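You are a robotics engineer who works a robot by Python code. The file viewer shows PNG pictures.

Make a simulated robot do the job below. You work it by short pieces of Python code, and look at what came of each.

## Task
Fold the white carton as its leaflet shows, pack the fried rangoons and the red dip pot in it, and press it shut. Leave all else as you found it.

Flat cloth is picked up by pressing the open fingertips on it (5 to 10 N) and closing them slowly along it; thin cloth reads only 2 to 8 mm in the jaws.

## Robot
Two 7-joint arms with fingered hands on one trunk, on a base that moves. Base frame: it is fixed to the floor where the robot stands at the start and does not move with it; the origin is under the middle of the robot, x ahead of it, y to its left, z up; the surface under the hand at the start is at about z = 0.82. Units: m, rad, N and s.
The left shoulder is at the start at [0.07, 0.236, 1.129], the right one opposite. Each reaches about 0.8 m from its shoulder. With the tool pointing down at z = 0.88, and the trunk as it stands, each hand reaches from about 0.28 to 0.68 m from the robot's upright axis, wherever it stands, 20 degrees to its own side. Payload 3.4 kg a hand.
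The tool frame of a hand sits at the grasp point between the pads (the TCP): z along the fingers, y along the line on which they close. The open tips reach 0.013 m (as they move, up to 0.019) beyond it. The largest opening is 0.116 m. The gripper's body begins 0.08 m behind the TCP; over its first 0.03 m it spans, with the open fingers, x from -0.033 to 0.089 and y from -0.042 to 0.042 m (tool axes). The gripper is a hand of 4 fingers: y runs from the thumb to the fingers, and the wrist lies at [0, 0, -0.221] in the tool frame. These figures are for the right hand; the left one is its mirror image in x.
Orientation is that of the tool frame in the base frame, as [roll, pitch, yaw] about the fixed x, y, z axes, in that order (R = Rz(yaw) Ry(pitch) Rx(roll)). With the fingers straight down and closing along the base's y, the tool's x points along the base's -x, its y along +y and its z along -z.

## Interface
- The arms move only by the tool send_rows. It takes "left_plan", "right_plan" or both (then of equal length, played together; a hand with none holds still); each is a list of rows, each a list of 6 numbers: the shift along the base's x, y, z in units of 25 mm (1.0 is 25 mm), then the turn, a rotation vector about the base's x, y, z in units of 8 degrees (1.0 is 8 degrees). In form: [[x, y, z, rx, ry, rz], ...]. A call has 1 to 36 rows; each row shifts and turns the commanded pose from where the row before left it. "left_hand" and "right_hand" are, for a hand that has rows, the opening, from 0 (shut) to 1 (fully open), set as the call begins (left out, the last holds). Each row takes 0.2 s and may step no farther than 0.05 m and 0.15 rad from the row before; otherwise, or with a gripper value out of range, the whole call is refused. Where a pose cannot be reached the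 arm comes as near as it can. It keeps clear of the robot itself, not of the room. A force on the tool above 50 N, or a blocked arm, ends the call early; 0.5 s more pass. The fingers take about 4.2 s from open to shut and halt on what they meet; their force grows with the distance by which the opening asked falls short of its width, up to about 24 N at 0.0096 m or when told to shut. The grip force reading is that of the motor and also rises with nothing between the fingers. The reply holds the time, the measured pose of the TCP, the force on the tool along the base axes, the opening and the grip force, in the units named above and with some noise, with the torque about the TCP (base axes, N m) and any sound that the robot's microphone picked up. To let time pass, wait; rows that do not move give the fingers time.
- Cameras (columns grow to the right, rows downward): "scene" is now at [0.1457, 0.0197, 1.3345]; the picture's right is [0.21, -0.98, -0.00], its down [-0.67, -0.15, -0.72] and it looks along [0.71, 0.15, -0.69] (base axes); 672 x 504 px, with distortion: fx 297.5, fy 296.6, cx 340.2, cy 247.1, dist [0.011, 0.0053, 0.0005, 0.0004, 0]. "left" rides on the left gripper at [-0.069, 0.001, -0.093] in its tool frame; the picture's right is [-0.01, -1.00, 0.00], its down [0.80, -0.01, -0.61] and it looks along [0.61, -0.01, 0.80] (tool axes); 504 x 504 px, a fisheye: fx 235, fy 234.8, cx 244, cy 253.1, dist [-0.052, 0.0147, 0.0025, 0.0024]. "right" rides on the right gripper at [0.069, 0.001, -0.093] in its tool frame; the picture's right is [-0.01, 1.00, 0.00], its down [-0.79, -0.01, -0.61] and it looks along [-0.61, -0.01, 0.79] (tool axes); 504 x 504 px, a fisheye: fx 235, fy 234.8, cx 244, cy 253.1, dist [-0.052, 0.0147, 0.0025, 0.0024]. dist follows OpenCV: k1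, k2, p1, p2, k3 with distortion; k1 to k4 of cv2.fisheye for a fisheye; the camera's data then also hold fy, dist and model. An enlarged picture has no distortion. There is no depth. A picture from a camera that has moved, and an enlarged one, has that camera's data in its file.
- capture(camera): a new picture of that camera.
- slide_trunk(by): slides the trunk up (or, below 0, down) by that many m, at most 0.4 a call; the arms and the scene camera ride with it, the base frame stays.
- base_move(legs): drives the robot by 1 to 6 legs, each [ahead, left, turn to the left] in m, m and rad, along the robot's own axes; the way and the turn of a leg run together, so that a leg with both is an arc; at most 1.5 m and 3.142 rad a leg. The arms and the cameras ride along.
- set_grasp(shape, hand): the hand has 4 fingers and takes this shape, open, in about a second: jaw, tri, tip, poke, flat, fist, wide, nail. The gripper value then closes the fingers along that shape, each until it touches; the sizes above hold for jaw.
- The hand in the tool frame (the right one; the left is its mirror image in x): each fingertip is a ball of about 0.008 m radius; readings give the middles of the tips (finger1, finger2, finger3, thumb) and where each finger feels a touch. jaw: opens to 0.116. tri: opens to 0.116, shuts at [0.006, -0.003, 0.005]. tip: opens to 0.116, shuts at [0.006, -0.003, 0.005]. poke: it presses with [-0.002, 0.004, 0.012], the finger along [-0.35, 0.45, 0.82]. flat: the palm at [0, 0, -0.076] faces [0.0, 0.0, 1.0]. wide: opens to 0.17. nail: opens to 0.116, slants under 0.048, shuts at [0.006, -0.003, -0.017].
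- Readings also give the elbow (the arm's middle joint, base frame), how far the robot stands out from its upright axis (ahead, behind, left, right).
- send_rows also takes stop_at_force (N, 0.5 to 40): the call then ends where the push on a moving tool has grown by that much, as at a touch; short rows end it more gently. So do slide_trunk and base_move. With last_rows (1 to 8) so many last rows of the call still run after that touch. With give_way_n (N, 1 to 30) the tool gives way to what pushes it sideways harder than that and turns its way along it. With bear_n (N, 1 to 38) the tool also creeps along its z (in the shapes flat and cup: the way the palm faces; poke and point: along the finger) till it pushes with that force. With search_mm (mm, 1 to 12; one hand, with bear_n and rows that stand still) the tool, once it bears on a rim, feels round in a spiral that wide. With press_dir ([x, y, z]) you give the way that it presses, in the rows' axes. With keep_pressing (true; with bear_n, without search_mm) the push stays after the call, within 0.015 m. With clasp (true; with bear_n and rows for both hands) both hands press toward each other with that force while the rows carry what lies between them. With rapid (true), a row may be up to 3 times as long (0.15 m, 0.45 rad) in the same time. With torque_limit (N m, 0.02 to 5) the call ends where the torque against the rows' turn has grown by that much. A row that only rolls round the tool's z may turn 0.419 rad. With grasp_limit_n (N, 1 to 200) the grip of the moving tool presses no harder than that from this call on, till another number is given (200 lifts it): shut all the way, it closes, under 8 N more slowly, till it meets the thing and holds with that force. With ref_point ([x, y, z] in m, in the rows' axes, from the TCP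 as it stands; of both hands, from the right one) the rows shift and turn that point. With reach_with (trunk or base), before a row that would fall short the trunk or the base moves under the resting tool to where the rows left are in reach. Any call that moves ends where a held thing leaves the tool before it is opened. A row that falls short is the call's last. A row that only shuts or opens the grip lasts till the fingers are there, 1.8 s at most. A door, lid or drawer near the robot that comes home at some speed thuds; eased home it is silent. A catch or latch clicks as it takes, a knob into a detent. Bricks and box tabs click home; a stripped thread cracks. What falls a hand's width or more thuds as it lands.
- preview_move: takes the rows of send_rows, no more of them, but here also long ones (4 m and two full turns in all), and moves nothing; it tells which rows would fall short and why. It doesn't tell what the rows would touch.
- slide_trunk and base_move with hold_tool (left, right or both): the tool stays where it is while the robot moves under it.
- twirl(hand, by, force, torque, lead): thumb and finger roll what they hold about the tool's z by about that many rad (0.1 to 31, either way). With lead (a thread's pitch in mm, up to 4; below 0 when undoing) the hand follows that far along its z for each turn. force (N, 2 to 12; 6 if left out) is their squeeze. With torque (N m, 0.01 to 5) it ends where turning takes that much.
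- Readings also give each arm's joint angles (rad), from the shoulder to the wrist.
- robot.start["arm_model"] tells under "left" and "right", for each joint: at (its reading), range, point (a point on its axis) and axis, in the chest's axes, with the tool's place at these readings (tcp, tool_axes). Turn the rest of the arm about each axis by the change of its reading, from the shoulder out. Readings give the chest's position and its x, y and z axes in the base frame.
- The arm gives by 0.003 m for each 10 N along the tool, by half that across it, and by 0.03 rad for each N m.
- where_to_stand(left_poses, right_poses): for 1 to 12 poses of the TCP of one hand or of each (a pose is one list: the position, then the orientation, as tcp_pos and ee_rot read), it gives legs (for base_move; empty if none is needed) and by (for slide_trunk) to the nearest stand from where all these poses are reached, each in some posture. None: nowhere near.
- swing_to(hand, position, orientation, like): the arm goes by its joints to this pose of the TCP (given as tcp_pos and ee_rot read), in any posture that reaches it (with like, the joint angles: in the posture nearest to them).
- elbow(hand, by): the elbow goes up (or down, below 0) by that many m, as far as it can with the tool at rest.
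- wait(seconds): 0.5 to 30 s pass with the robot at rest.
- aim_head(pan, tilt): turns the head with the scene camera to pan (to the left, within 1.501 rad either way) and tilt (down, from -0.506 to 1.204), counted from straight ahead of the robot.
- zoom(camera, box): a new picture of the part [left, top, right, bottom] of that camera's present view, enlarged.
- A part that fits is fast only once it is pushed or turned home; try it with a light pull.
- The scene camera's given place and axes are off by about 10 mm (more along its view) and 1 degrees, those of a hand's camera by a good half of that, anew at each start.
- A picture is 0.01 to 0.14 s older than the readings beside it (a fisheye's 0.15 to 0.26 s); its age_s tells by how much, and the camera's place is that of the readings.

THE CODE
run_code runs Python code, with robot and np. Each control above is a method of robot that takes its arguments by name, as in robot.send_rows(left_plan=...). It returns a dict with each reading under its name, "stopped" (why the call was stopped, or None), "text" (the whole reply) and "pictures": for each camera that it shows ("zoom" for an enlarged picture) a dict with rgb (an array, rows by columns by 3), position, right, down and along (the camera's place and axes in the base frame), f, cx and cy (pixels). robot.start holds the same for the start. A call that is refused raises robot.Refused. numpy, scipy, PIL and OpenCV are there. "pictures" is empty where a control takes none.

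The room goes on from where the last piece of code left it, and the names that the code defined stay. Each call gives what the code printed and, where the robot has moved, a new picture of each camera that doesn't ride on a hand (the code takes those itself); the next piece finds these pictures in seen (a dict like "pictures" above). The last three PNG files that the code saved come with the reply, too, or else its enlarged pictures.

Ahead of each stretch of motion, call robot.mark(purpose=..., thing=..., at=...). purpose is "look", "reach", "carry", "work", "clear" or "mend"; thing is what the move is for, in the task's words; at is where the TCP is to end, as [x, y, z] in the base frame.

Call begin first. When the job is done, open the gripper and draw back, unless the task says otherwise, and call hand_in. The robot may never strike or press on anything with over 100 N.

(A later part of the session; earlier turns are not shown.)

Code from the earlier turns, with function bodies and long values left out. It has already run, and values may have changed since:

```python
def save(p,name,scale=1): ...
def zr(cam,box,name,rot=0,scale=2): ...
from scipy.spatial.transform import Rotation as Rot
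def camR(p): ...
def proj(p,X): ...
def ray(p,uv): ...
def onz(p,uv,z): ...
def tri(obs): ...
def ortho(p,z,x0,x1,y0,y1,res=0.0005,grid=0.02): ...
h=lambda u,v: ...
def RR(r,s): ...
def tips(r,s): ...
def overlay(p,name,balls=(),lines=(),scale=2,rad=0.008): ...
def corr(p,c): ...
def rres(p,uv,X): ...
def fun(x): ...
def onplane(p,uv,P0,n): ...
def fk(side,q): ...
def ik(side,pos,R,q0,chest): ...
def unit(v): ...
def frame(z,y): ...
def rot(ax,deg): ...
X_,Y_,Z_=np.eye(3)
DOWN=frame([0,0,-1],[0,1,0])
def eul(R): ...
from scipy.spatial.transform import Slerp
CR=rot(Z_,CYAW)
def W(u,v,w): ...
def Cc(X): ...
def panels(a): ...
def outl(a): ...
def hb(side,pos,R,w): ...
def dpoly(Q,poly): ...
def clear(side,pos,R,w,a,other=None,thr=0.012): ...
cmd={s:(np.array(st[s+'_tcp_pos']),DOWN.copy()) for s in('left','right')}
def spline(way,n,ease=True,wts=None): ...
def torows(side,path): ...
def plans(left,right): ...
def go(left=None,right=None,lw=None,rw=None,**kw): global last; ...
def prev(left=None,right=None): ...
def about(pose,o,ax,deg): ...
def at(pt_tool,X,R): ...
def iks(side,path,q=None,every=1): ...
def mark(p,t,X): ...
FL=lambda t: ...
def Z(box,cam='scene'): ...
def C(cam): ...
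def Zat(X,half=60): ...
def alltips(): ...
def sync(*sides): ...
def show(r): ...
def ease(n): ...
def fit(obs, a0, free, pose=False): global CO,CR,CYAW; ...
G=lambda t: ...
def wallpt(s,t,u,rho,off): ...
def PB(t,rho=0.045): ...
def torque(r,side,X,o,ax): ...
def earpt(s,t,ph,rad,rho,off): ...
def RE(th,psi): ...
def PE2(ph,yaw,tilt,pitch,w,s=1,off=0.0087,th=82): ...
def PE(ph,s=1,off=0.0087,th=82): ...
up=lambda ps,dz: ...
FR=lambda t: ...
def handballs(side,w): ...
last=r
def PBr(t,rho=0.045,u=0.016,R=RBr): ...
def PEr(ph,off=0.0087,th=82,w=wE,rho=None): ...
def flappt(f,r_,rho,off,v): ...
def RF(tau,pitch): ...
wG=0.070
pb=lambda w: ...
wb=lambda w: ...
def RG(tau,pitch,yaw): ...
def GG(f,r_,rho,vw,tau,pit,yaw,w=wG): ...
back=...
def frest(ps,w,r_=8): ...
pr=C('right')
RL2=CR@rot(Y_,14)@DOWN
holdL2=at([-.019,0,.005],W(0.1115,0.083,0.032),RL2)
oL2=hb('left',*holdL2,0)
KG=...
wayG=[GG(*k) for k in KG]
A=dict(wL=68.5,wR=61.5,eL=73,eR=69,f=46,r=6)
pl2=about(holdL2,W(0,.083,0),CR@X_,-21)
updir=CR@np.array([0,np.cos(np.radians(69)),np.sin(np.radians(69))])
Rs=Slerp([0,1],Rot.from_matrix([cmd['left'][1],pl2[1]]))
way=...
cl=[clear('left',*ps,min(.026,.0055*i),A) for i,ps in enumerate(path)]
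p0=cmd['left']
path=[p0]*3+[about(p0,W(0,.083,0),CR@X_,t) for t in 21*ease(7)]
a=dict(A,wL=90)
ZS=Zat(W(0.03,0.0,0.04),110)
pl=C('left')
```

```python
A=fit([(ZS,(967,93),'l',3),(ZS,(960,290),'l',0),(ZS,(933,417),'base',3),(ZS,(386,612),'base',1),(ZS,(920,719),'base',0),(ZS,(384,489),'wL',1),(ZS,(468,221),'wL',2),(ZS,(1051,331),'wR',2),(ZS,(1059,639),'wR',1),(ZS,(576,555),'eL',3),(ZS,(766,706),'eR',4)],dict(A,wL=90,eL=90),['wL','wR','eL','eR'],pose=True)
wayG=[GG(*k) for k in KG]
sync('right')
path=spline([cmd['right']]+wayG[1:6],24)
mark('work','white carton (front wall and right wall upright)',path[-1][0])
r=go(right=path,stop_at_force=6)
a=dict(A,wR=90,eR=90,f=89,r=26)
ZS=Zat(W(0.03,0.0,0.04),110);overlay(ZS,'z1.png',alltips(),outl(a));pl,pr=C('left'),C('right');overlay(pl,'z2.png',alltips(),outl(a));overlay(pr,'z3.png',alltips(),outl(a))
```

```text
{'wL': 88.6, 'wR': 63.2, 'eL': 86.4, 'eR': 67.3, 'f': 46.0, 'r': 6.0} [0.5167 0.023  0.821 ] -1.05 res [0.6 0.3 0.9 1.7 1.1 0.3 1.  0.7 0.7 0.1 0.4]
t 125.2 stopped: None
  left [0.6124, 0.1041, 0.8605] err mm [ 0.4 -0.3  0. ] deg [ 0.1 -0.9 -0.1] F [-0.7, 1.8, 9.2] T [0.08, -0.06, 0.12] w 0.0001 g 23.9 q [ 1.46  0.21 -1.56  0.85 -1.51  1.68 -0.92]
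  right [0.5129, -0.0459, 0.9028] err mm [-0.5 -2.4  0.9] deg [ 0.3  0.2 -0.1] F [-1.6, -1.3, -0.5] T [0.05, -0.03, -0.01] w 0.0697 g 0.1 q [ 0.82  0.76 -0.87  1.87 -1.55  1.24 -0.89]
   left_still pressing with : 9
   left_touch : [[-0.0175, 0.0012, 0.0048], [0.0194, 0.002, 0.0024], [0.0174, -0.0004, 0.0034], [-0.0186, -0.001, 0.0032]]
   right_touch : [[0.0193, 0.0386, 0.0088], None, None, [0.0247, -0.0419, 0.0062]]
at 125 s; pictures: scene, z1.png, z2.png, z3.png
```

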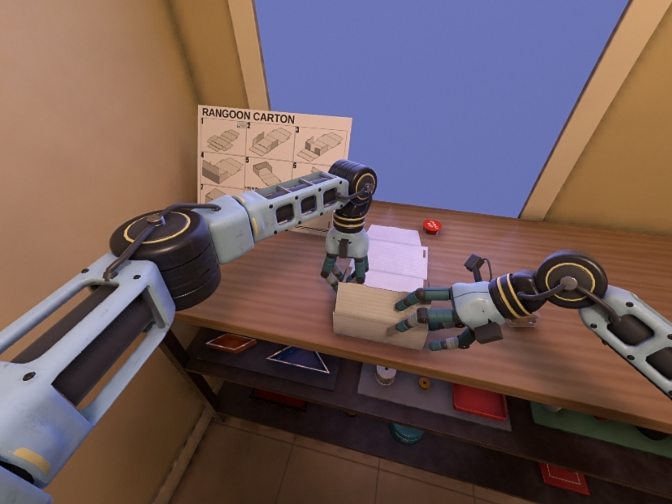

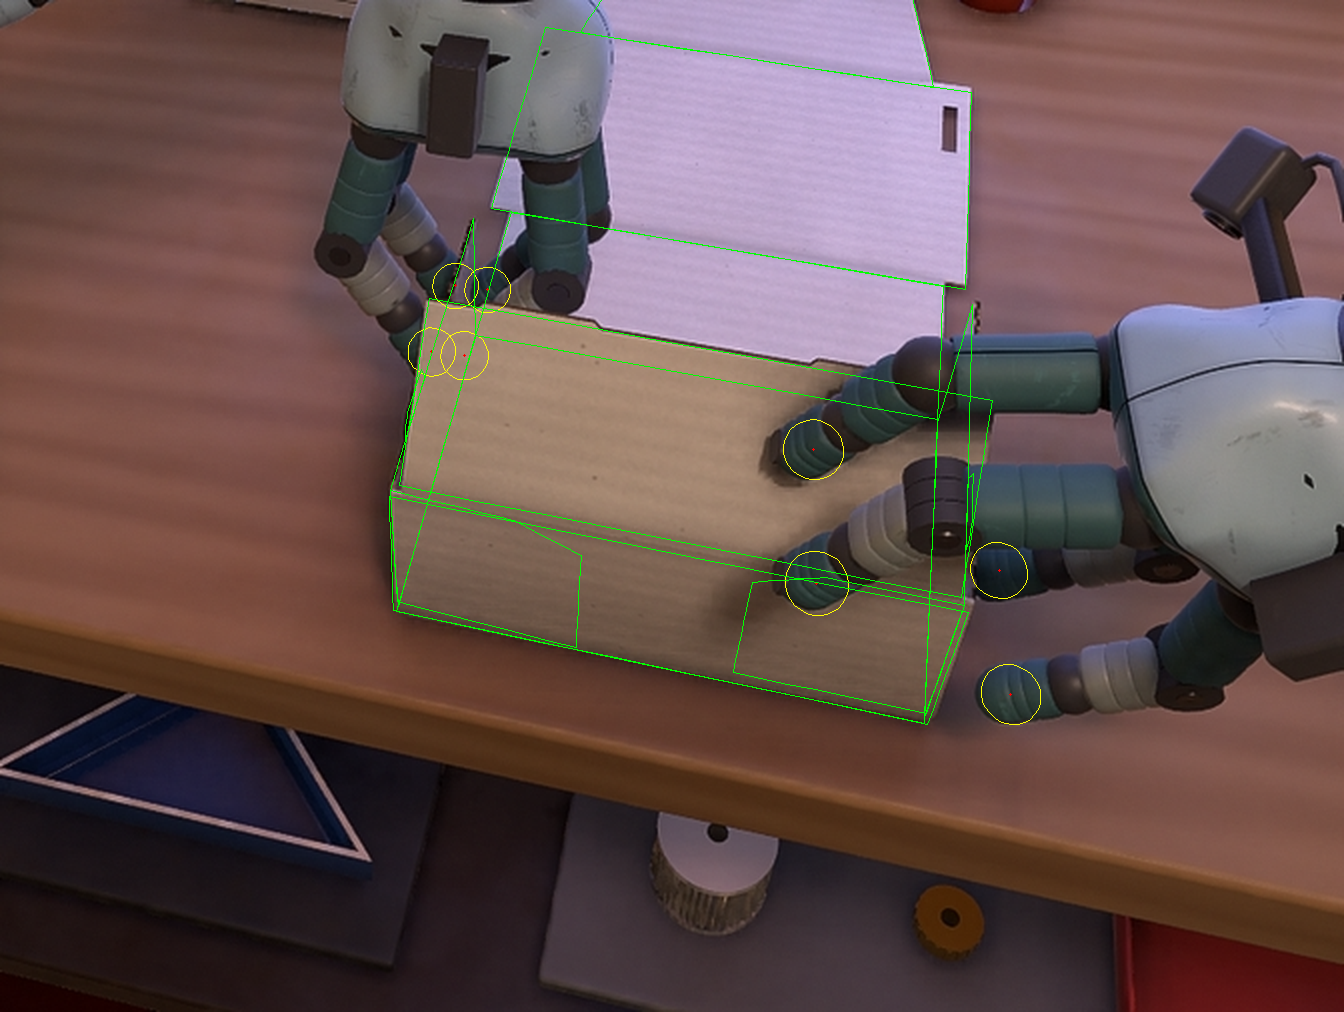

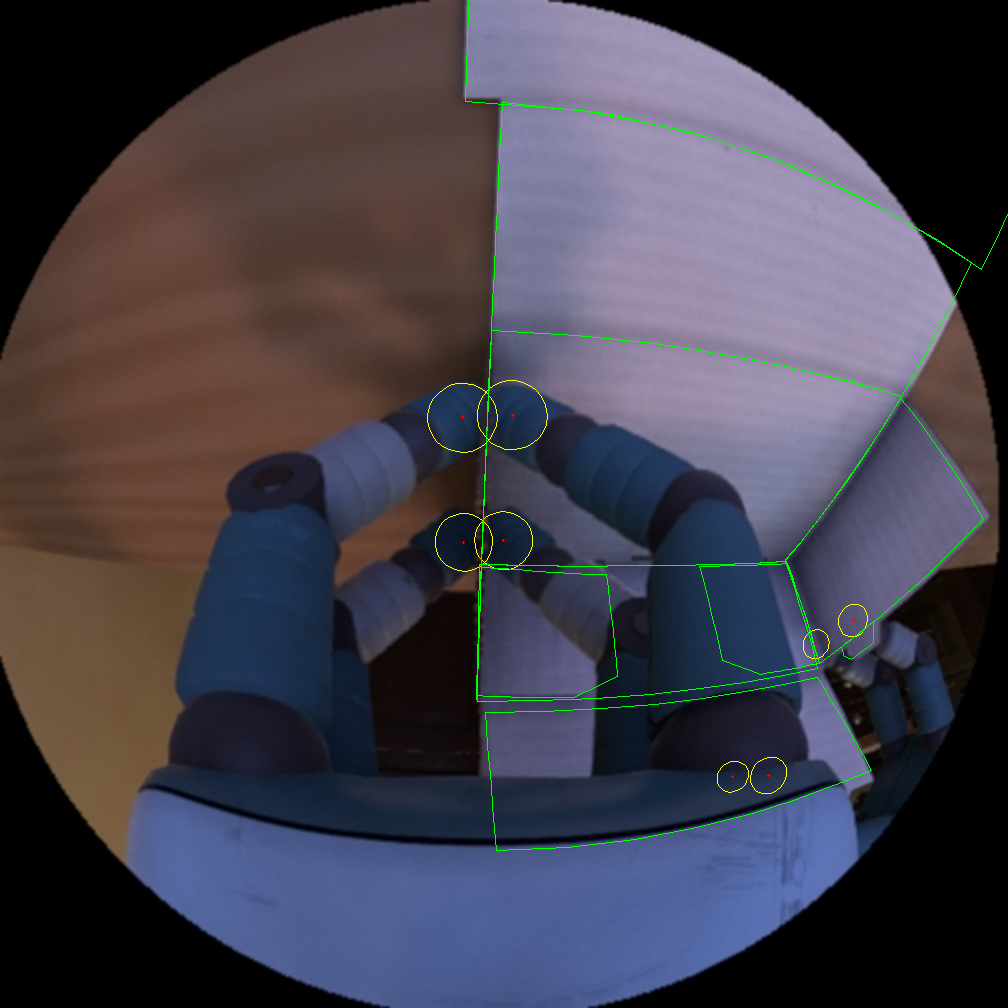

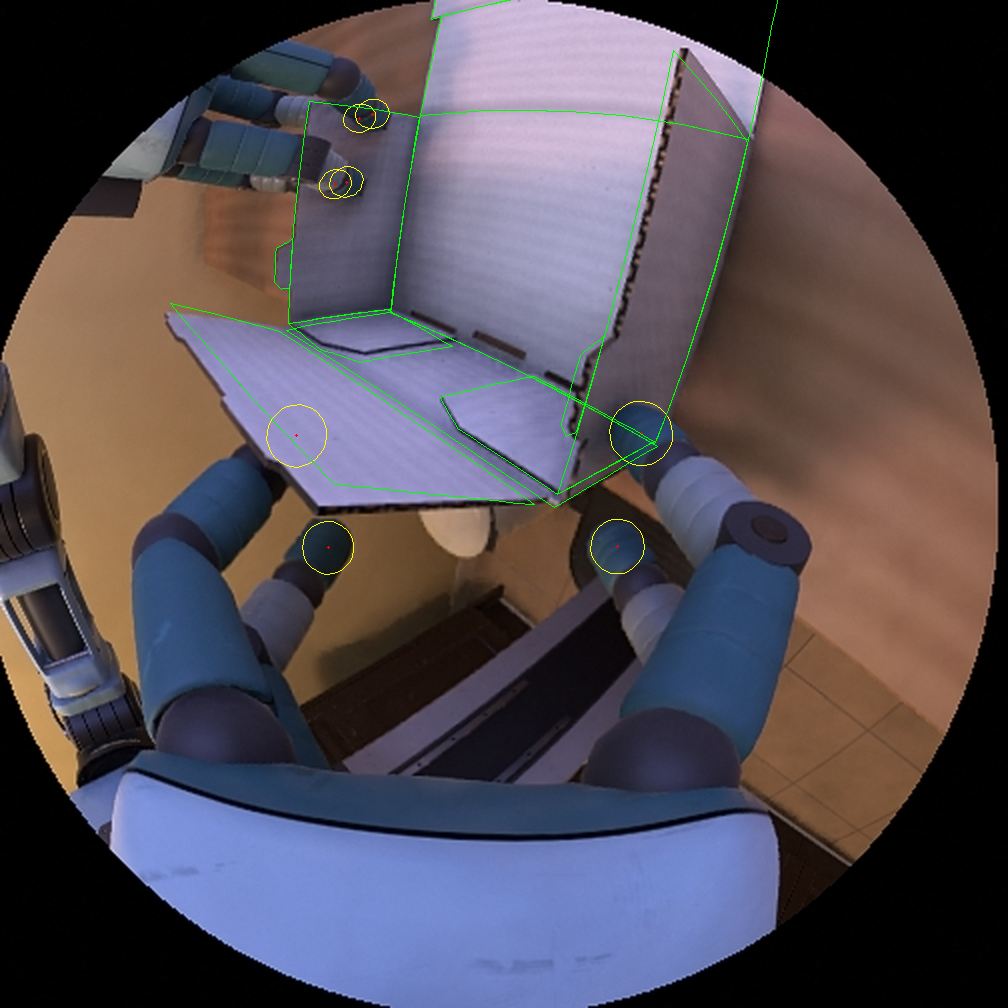

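```python
sync('right')
path=spline([cmd['right']]+wayG[6:8]+[GG(88,92,.038,-.091,30,-9,5)],12)
mark('work','white carton (roll the front flap over)',path[-1][0])
r=go(right=path,stop_at_force=6)
a=dict(A,wR=90,eR=90,eL=90,f=88,r=92)
ZS=Zat(W(0.03,0.0,0.04),110);overlay(ZS,'z1.png',alltips(),outl(a));pl,pr=C('left'),C('right');overlay(pl,'z2.png',alltips(),outl(a));overlay(pr,'z3.png',alltips(),outl(a))
```

```text
t 127.9 stopped: None
  left [0.6125, 0.104, 0.8605] err mm [ 0.5 -0.4  0. ] deg [ 0.1 -0.9 -0.1] F [1.0, 2.5, 8.3] T [0.04, -0.04, 0.06] w 0.0001 g 23.9 q [ 1.46  0.21 -1.56  0.85 -1.51  1.68 -0.92]
  right [0.5395, -0.0363, 0.8834] err mm [-1.   0.5  0.8] deg [ 0.7  0.2 -0.5] F [-1.3, -4.0, 3.2] T [-0.11, -0.06, -0.11] w 0.0698 g 0.1 q [ 1.06  0.49 -1.02  1.49 -1.56  1.53 -0.81]
   left_still pressing with : 9
   left_touch : [[-0.0176, 0.001, 0.0034], [0.0191, 0.0018, 0.0024], [0.0178, 0.0009, 0.0046], [-0.019, -0.0007, 0.0032]]
   right_touch : [[0.0195, 0.0383, 0.0082], None, None, [0.0213, -0.0389, 0.0107]]
at 128 s; pictures: scene, z1.png, z2.png, z3.png
```

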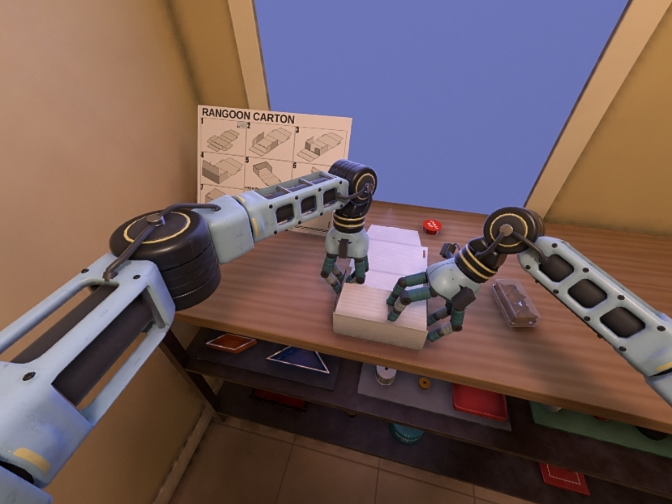

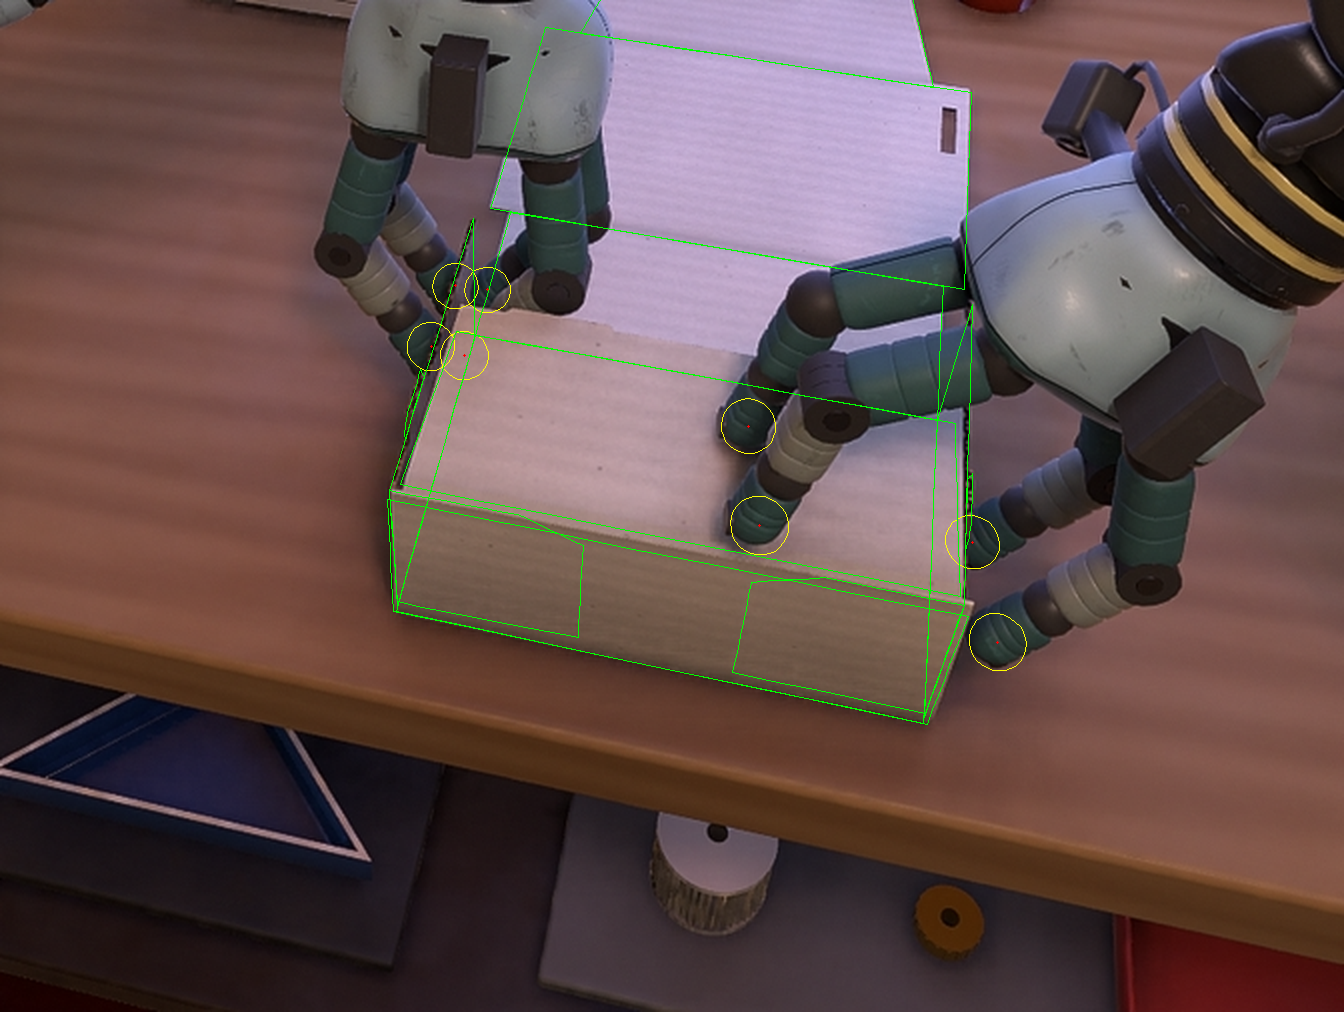

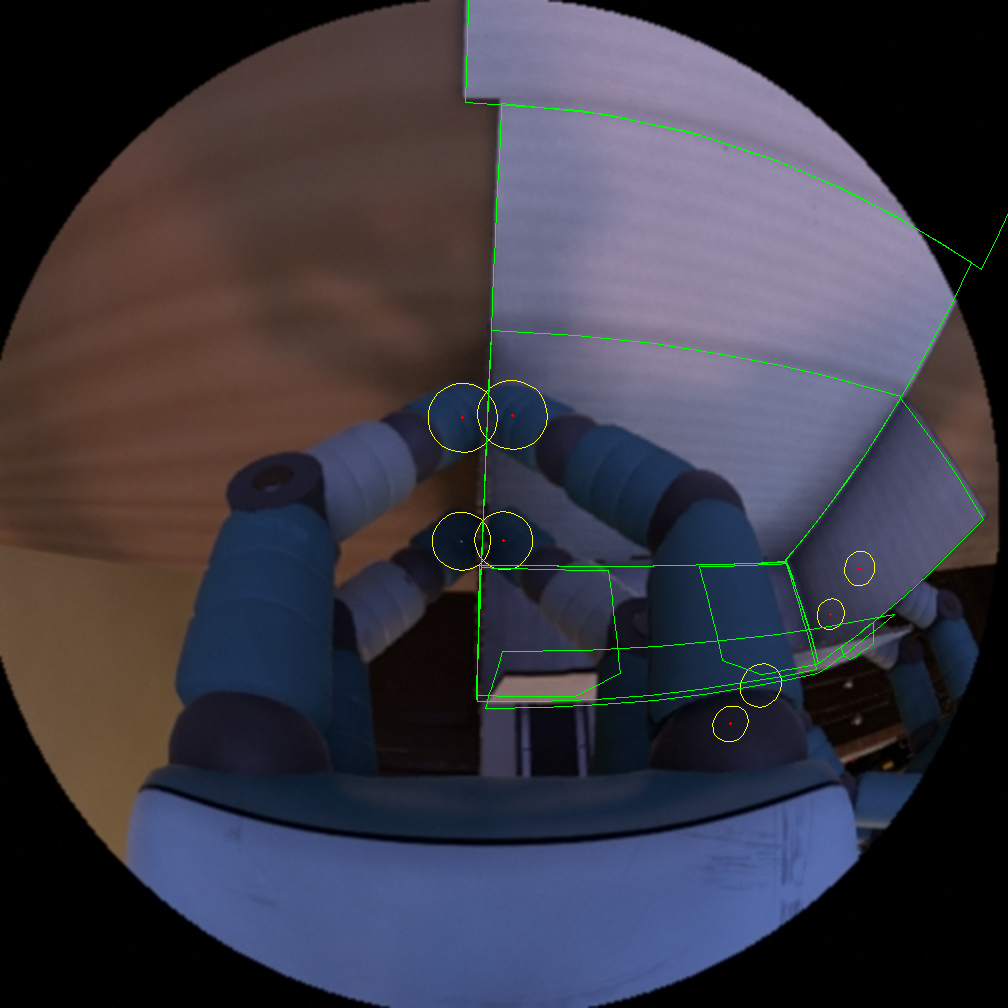

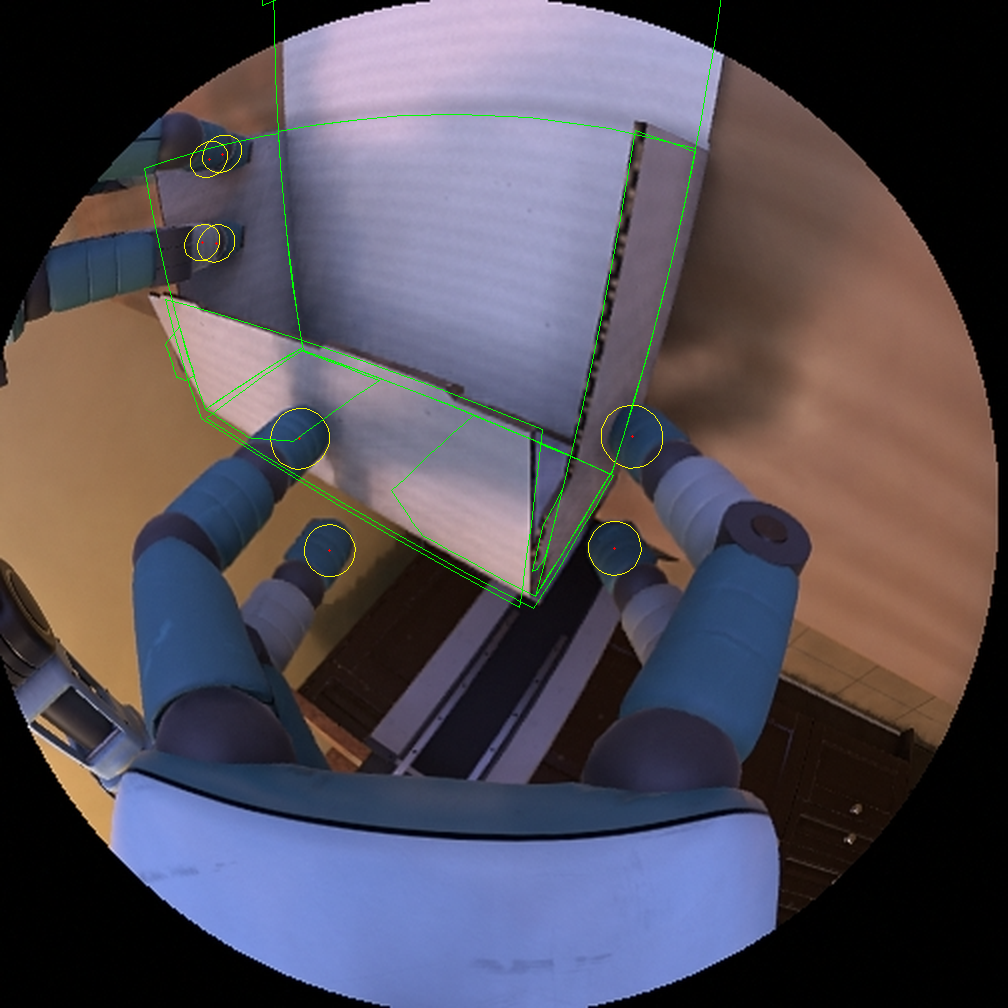

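```python
sync('right')
oL=hb('left',np.array(last['left_tcp_pos']),RR(last,'left'),0)
def HH(f,r_,rho,v,tau,pit,yaw,w): return at(pb(w),flappt(f,r_,rho,.0087,v),RG(tau,pit,yaw))
v0=Cc(cmd['right'][0]+cmd['right'][1]@pb(wG))[1];print(v0)
p1=spline([cmd['right'],HH(88,94,.038,v0+.002,14,-9,0,wG),HH(88,95,.038,v0+.003,0,-8,-18,wG),HH(88,96,.038,v0+.003,-2,-7,-38,wG),HH(88,98,.038,v0+.002,4,-5,-72,wG)],13,ease=False)
ws=np.linspace(wG,0.040,7)[1:]
p2=[HH(88,r_,.038,v0+.002,t,pt,y,w) for r_,t,pt,y,w in zip(np.linspace(100,112,6),np.linspace(8,23,6),np.linspace(-4,-1,6),[-79,-84,-87,-89,-90,-90],ws)]+[HH(88,r_,.038,v0+.002,t,0,-90,0.04) for r_,t in((118,23),(123,22),(126,21))]
aa=dict(wL=90,wR=90,eL=90,eR=90,f=89)
print([{k:v for k,v in clear('right',*ps,wG,dict(aa,r=92),oL,thr=0.006).items()} for ps in p1])
print([{k:v for k,v in clear('right',*ps,w,dict(aa,r=125),oL,thr=0.006).items()} for ps,w in zip(p2,list(ws)+[.04]*3)])
print(np.abs(np.linalg.norm(np.array(torows('right',p1+p2))[:,3:],axis=1)).max()*np.radians(8));iks('right',p1+p2,every=5);
```

```text
-0.016274201620669757
[{'wR': 2, 'r': 1, 'hand': 54}, {'wR': 5, 'r': -1, 'hand': 52}, {'f': 4, 'r': -1, 'hand': 50}, {'r': 0, 'hand': 49}, {'tR': 6, 'r': -1, 'hand': 47}, {'r': -2, 'hand': 45}, {'wR': 6, 'eR': 6, 'f': 3, 'r': -2, 'hand': 45}, {'r': -2, 'hand': 45}, {'r': -2, 'hand': 47}, {'r': -2, 'hand': 48}, {'r': -2, 'hand': 45}, {'r': -3, 'hand': 41}, {'r': -4, 'hand': 37}]
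[{'hand': 33}, {'hand': 30}, {'hand': 28}, {'hand': 27}, {'hand': 26}, {'eL': 4, 'f': 1, 'hand': 26}, {'eL': 5, 'f': 2, 'r': 4, 'hand': 26}, {'eL': 6, 'f': 3, 'r': 1, 'hand': 26}, {'f': 4, 'r': -1, 'hand': 26}]
0.14333197106518858
0 0.0001 [ 1.13  0.45 -1.08  1.47 -1.62  1.59 -0.71] elbow [ 0.37 -0.33  1.03]
5 0.0 [ 1.28  0.27 -1.22  1.45 -1.75  1.81 -0.05] elbow [ 0.39 -0.29  1.06]
10 0.0 [ 1.23  0.27 -1.2   1.58 -1.85  1.76  0.67] elbow [ 0.39 -0.28  1.05]
15 0.0 [ 1.19  0.23 -1.28  1.7  -2.14  1.7   1.3 ] elbow [ 0.38 -0.27  1.04]
20 0.0001 [ 1.19  0.21 -1.37  1.73 -2.31  1.69  1.42] elbow [ 0.38 -0.27  1.03]
21 0.0001 [ 1.19  0.2  -1.37  1.72 -2.29  1.69  1.41] elbow [ 0.38 -0.27  1.03]
at 128 s; pictures: none, as the robot has not moved
```

```python
mark('work','white carton (roll the front flap over)',p2[-1][0])
r=go(right=p1)
if not r['stopped']: r=go(right=p2,rw=0.040)
a=dict(aa,f=88,r=124)
ZS=Zat(W(0.03,0.0,0.04),110);overlay(ZS,'z1.png',alltips(),outl(a));pl,pr=C('left'),C('right');overlay(pl,'z2.png',alltips(),outl(a));overlay(pr,'z3.png',alltips(),outl(a))
```

```text
t 131.2 stopped: None
  left [0.6124, 0.1036, 0.8598] err mm [ 0.4 -0.8 -0.7] deg [ 0.  -0.9 -0.2] F [-0.4, -0.3, 9.0] T [0.04, -0.1, 0.06] w 0.0002 g 23.5 q [ 1.46  0.21 -1.56  0.86 -1.51  1.68 -0.92]
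  right [0.5111, 0.0153, 0.8972] err mm [1.4 2.2 0.5] deg [ 0.3 -0.4 -0.2] F [0.4, 0.1, 1.1] T [0.03, -0.07, -0.01] w 0.0693 g 0.1 q [ 1.26  0.29 -1.27  1.66 -1.87  1.68  1.  ]
   left_still pressing with : 9
   left_touch : [[-0.0174, 0.0023, 0.0044], [0.0189, 0.0022, 0.0026], [0.0186, -0.0005, 0.0033], [-0.0191, -0.0008, 0.0038]]
   right_touch : [None, None, None, [0.0227, -0.0475, 0.0133]]
t 133.4 stopped: None
  left [0.6123, 0.1032, 0.8598] err mm [ 0.3 -1.2 -0.7] deg [ 0.  -0.9 -0.2] F [0.5, -1.5, 8.2] T [0.04, -0.07, 0.05] w 0.0002 g 24.0 q [ 1.46  0.21 -1.56  0.85 -1.51  1.68 -0.92]
  right [0.5257, 0.0293, 0.868] err mm [-1.7  1.8  0. ] deg [ 0.3 -0.9 -0.1] F [1.0, -0.5, 3.3] T [0.01, -0.08, 0.01] w 0.0333 g 0.5 q [ 1.25  0.22 -1.44  1.75 -2.25  1.65  1.47]
   left_still pressing with : 9
   left_touch : [[-0.0182, 0.0012, 0.0035], [0.0195, 0.0023, 0.0031], [0.0181, -0.0003, 0.004], [-0.019, -0.0016, 0.0029]]
   right_touch : [None, None, [-0.0195, -0.0184, 0.0078], [0.0192, -0.0191, 0.0076]]
at 133 s; pictures: scene, z1.png, z2.png, z3.png
```

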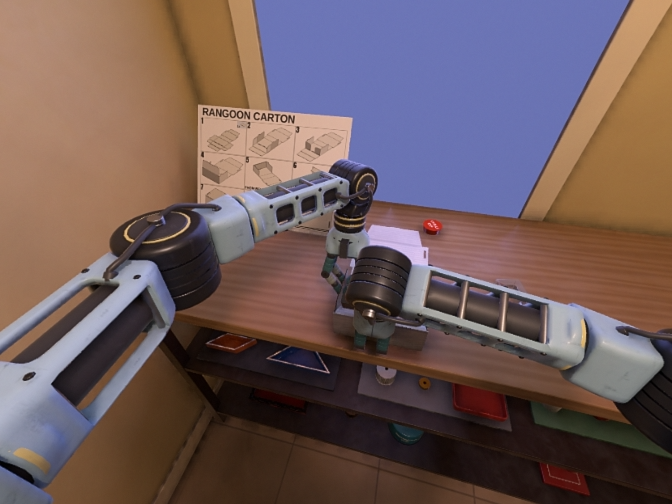

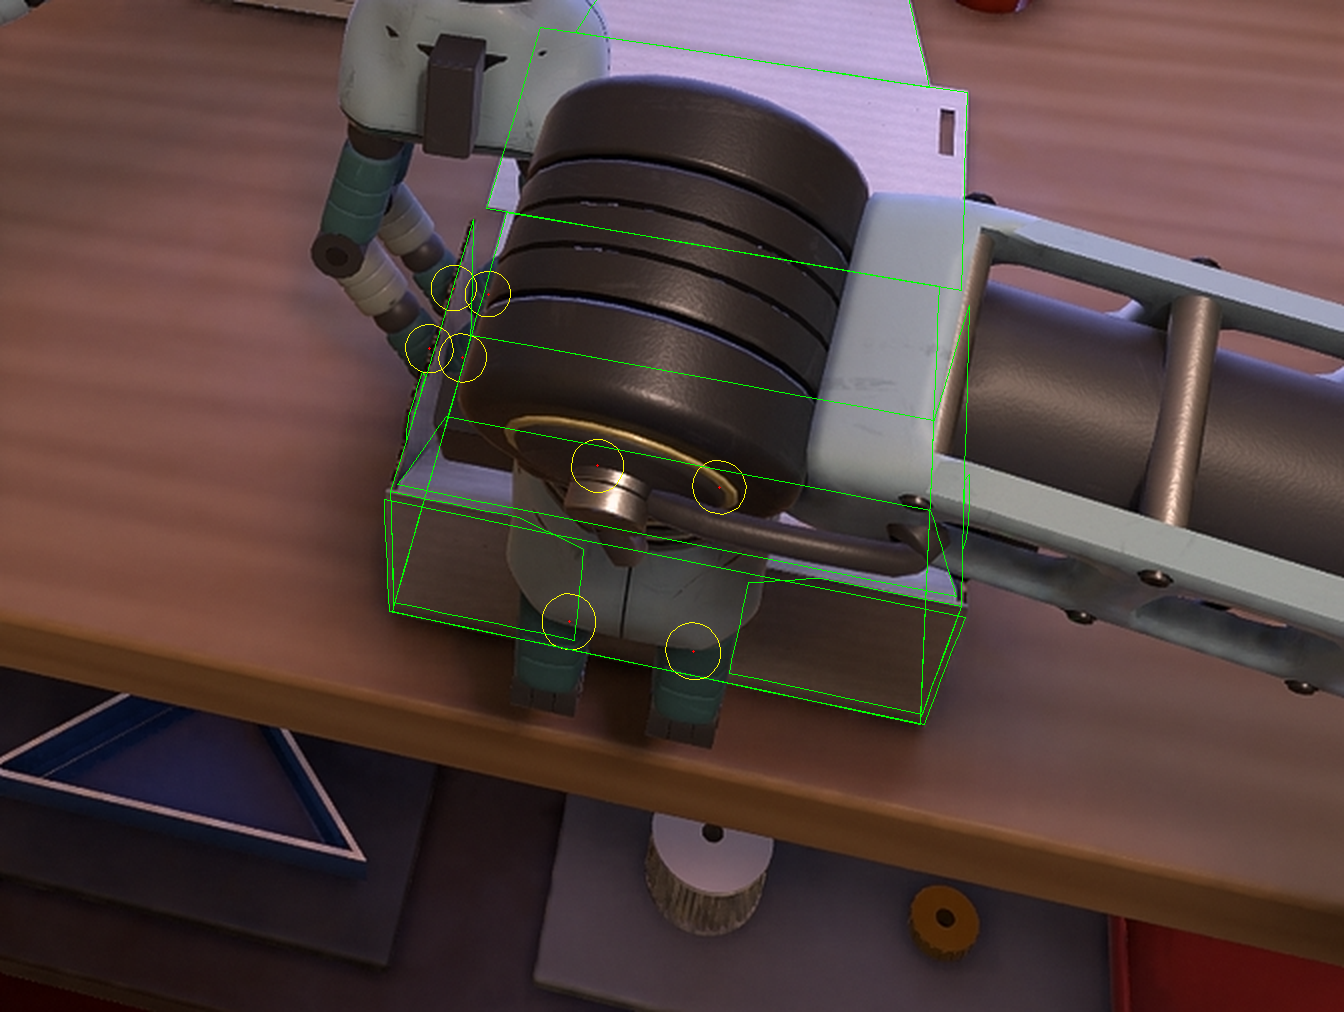

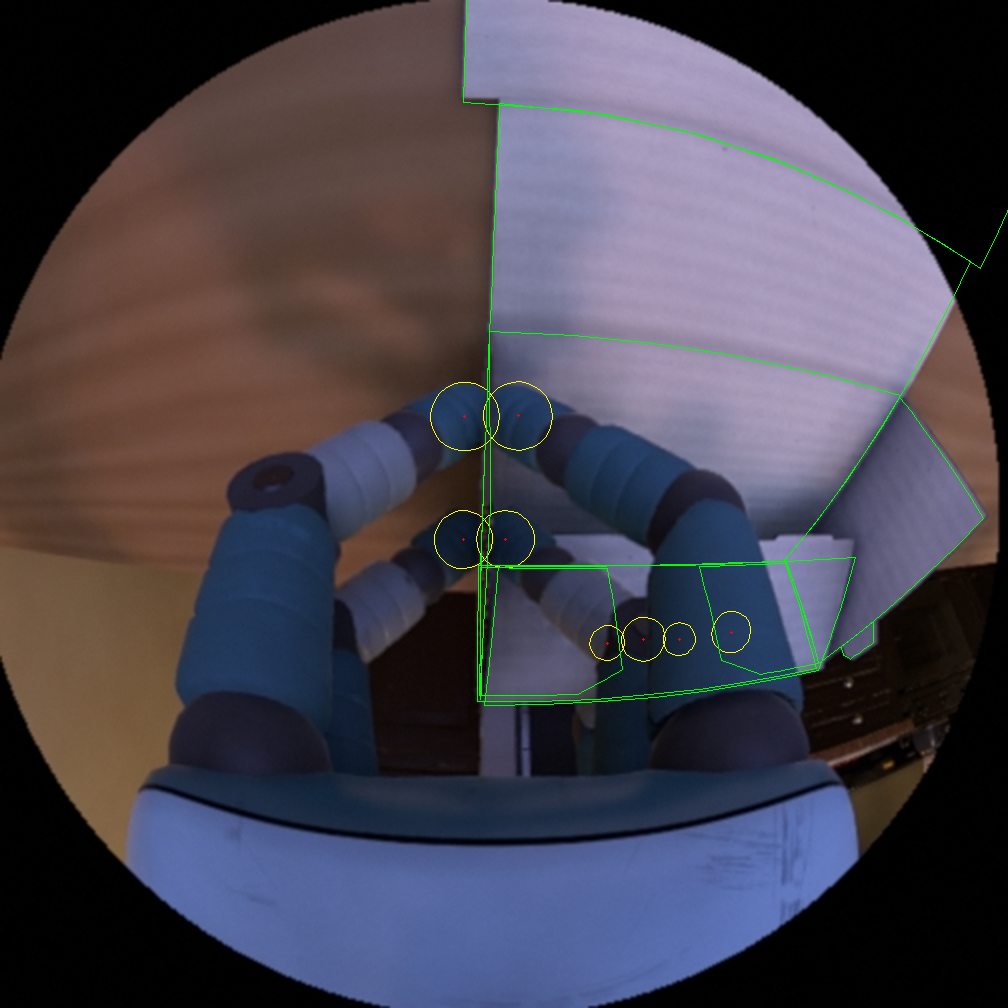

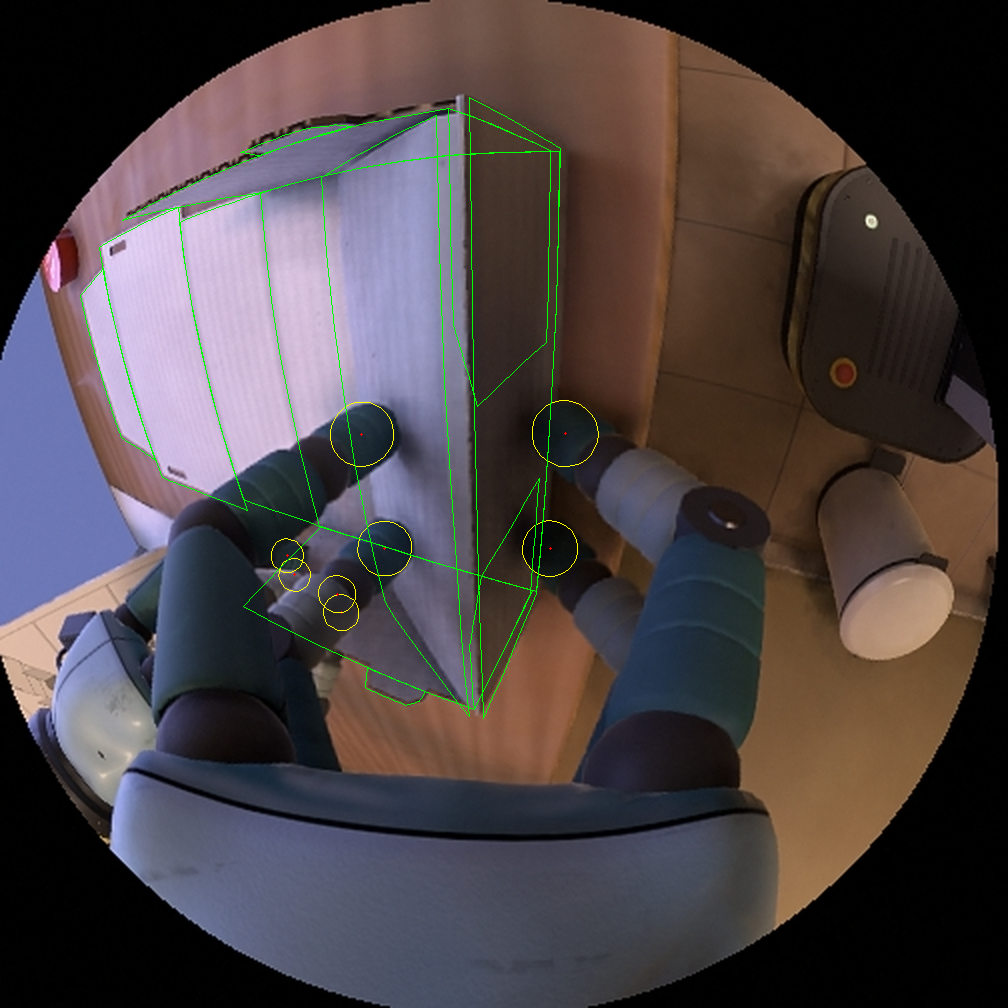

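```python
sync('right');c0=Cc(cmd['right'][0]);print(c0,[np.round(Cc(t),4) for t in tips(last,'right')])
vv=c0[1];path=[]
for w,t,z,pt in zip([.034,.028,.022,.016,.011,.0075,.0062],[19,16,13,10,7,5,4],[.033,.031,.029,.027,.026,.025,.025],[0,0,0,-1,-2,-3,-3]):
    path.append(at([0,.008+w/2,.005],W(-0.0088,vv,z),RG(t,pt,-90)))
path+= [path[-1]]*4
mark('work','white carton (press the front flap home)',path[-1][0])
r=go(right=path,rw=0.0,grasp_limit_n=200)
a=dict(aa,f=90,r=180)
ZS=Zat(W(0.03,0.0,0.04),110);overlay(ZS,'z1.png',alltips(),outl(a));pl,pr=C('left'),C('right');overlay(pl,'z2.png',alltips());overlay(pr,'z3.png',alltips())
```

```text
[0.0089 0.0065 0.047 ] [array([-0.0125, -0.0118,  0.0344]), array([-0.0115,  0.0254,  0.0346]), array([0.0328, 0.0254, 0.0525]), array([ 0.0334, -0.0121,  0.0528])]
t 136.1 stopped: None
  left [0.6121, 0.1034, 0.8598] err mm [ 0.1 -1.  -0.7] deg [ 0.  -0.9 -0.2] F [-0.7, -0.9, 9.7] T [0.05, -0.02, 0.05] w 0.0005 g 24.1 q [ 1.46  0.2  -1.56  0.85 -1.51  1.68 -0.92]
  right [0.5229, 0.0301, 0.8546] err mm [4.2 0.9 2.8] deg [ 0.4 -0.8 -0.2] F [3.8, 2.7, 10.6] T [-0.02, -0.11, 0.0] w 0.0207 g 23.5 q [ 1.21  0.2  -1.33  1.55 -2.    1.64  1.29]
   left_mean force : [-0.17, -1.33, 9.16]
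   left_still pressing with : 9
   left_touch : [[-0.0181, 0.001, 0.0041], [0.0185, 0.0025, 0.0029], [0.0179, -0.0001, 0.0043], [-0.0187, -0.0012, 0.0034]]
   right_mean force : [4.59, 2.24, 11.07]
   right_touch : [[0.018, 0.0061, 0.0021], [-0.0191, 0.0053, 0.0025], [-0.018, -0.0087, 0.0028], [0.0179, -0.0076, 0.0034]]
at 137 s; pictures: scene, z1.png, z2.png, z3.png
```

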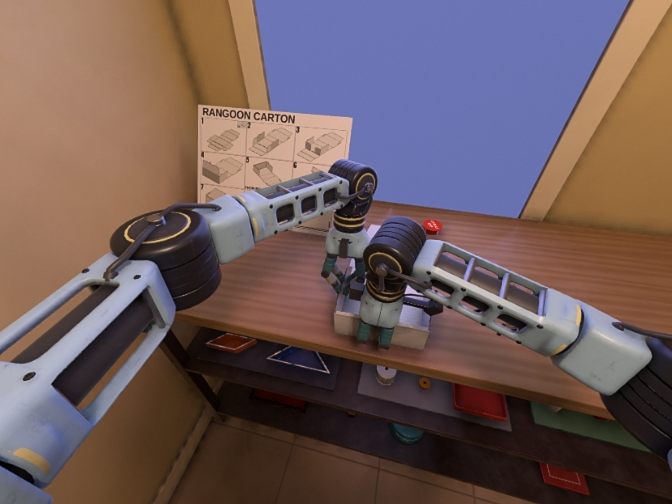

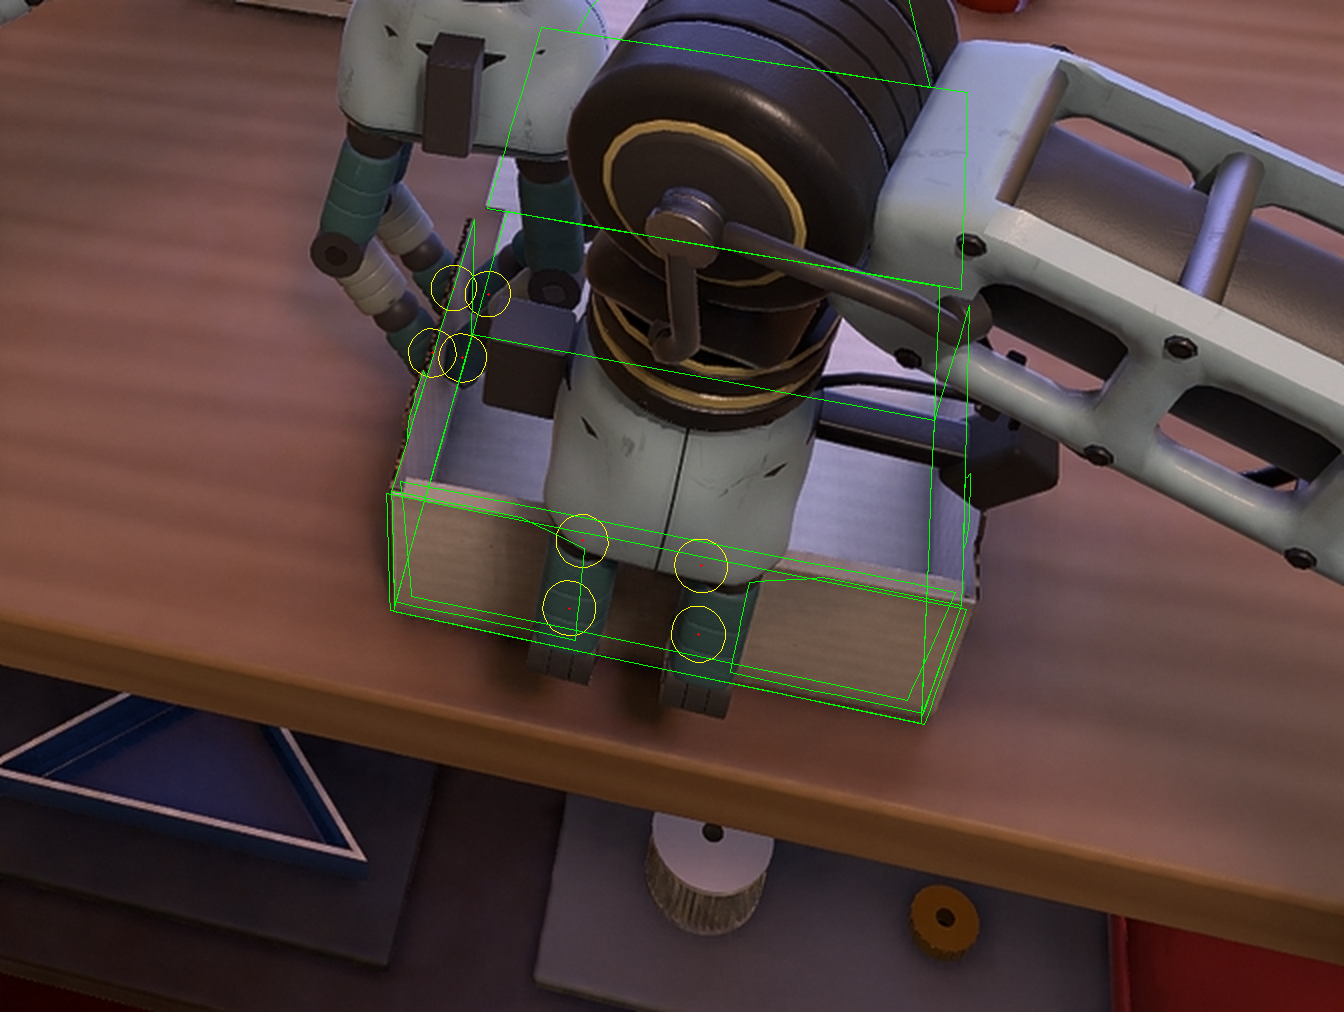

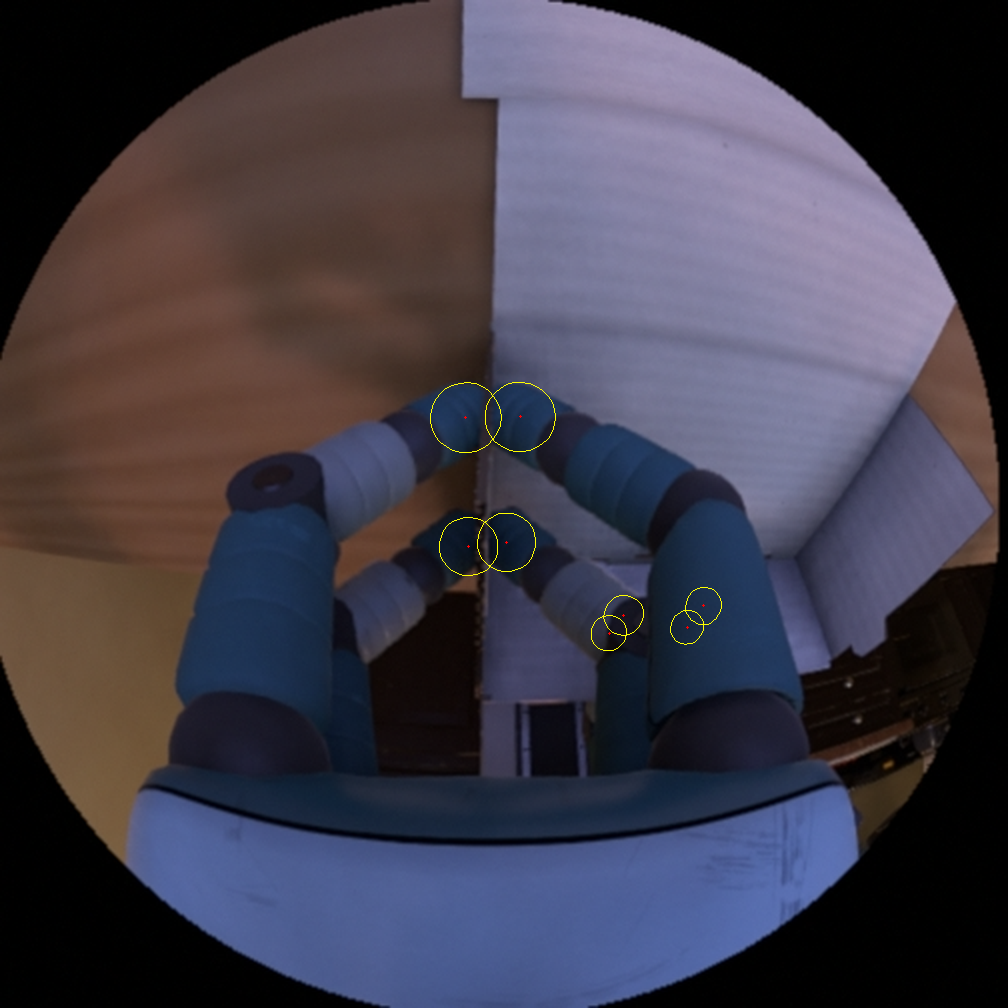

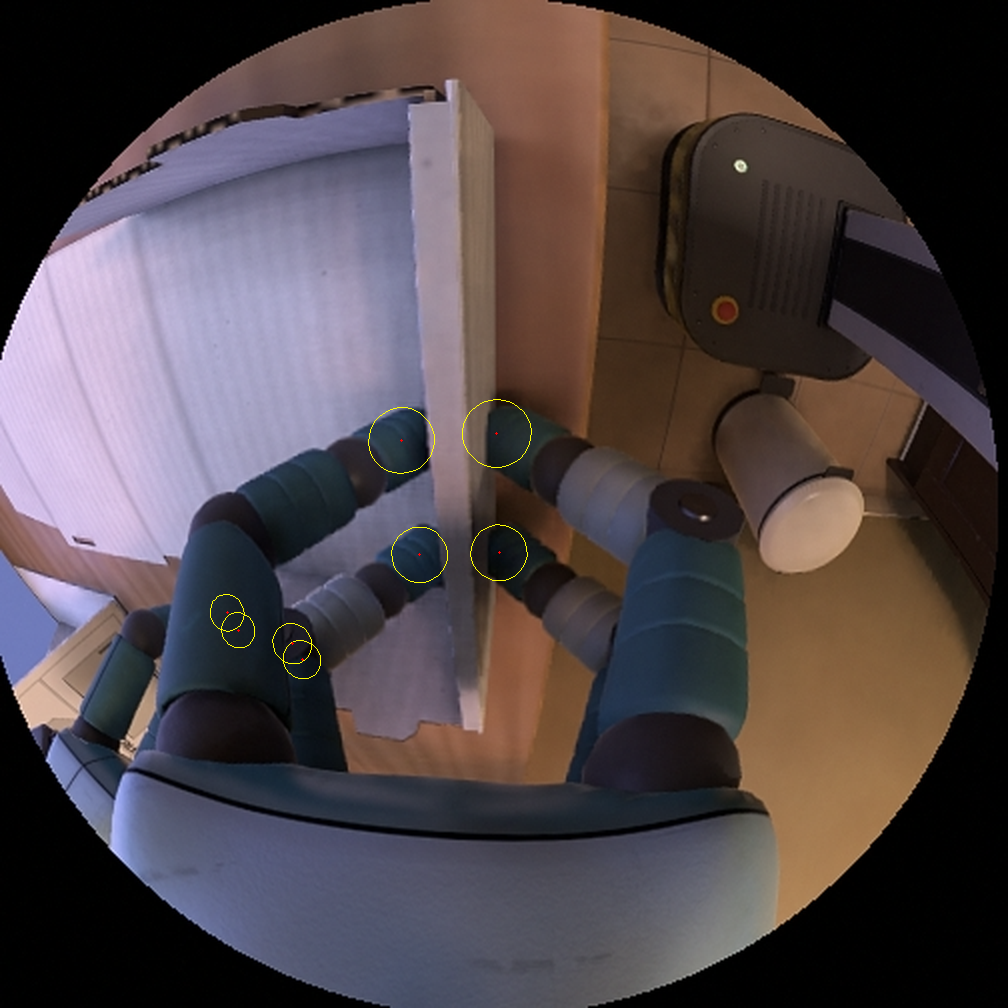

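```python
print(r['text'])
print([np.round(Cc(t),4) for t in tips(last,'right')])
overlay(Z([170,20,290,140],'right'),'z1.png');overlay(Z([360,240,460,350],'left'),'z2.png',[],outl(a));overlay(Z([230,250,340,360],'left'),'z3.png',[],outl(a))
```

```text
clock: 136.1
left_tcp_pos: [0.6121, 0.1034, 0.8598]
left_ee_rot: [3.141, -0.229, -3.14]
left_force: [-0.7, -0.9, 9.7]
left_mean force: [-0.17, -1.33, 9.16]
left_still pressing with: 9
left_wrist_torque: [0.05, -0.02, 0.05]
left_gripper_width: 0.0005
left_grip_force: 24.1
left_shape: jaw
left_fingertips: [[-0.0189, 0.0063, 0.0035], [0.0197, 0.006, 0.0032], [0.0187, -0.0043, 0.0039], [-0.0191, -0.006, 0.0038]]
left_touch: [[-0.0181, 0.001, 0.0041], [0.0185, 0.0025, 0.0029], [0.0179, -0.0001, 0.0043], [-0.0187, -0.0012, 0.0034]]
left_joint angles: [1.464, 0.204, -1.555, 0.853, -1.51, 1.679, -0.916]
left_elbow: [0.4035, 0.2641, 1.0992]
right_tcp_pos: [0.5229, 0.0301, 0.8546]
right_ee_rot: [-3.058, 0.06, -1.589]
right_force: [3.8, 2.7, 10.6]
right_mean force: [4.59, 2.24, 11.07]
right_wrist_torque: [-0.02, -0.11, 0.0]
right_gripper_width: 0.0207
right_grip_force: 23.5
right_shape: jaw
right_fingertips: [[0.0198, 0.0106, 0.0009], [-0.0191, 0.0114, 0.0027], [-0.0194, -0.0113, 0.0021], [0.0176, -0.0123, 0.002]]
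right_touch: [[0.018, 0.0061, 0.0021], [-0.0191, 0.0053, 0.0025], [-0.018, -0.0087, 0.0028], [0.0179, -0.0076, 0.0034]]
right_joint angles: [1.213, 0.202, -1.326, 1.55, -1.995, 1.642, 1.292]
right_elbow: [0.3902, -0.2658, 1.0403]
right joints allow a turn about the tool's z of: [2.094, -4.363]
trunk travel left (down, up): [-0.637, 0.303]
robot x, y, heading: [0.0603, 0.0025, -0.005]
stands out: [0.672, 0.263, 0.329, 0.327]
chest position: [0.0624, 0.0014, 1.1314]
chest axes: [[1.0, -0.0001, -0.0018], [0.0001, 1.0, -0.0002], [0.0018, 0.0002, 1.0]]
head pan, tilt: [0.215, 0.759]
[array([-0.0044, -0.0125,  0.0306]), array([-0.0051,  0.0265,  0.0311]), array([0.0175, 0.0266, 0.0336]), array([ 0.0185, -0.0103,  0.0316])]
at 137 s; pictures: z1.png, z2.png, z3.png
```

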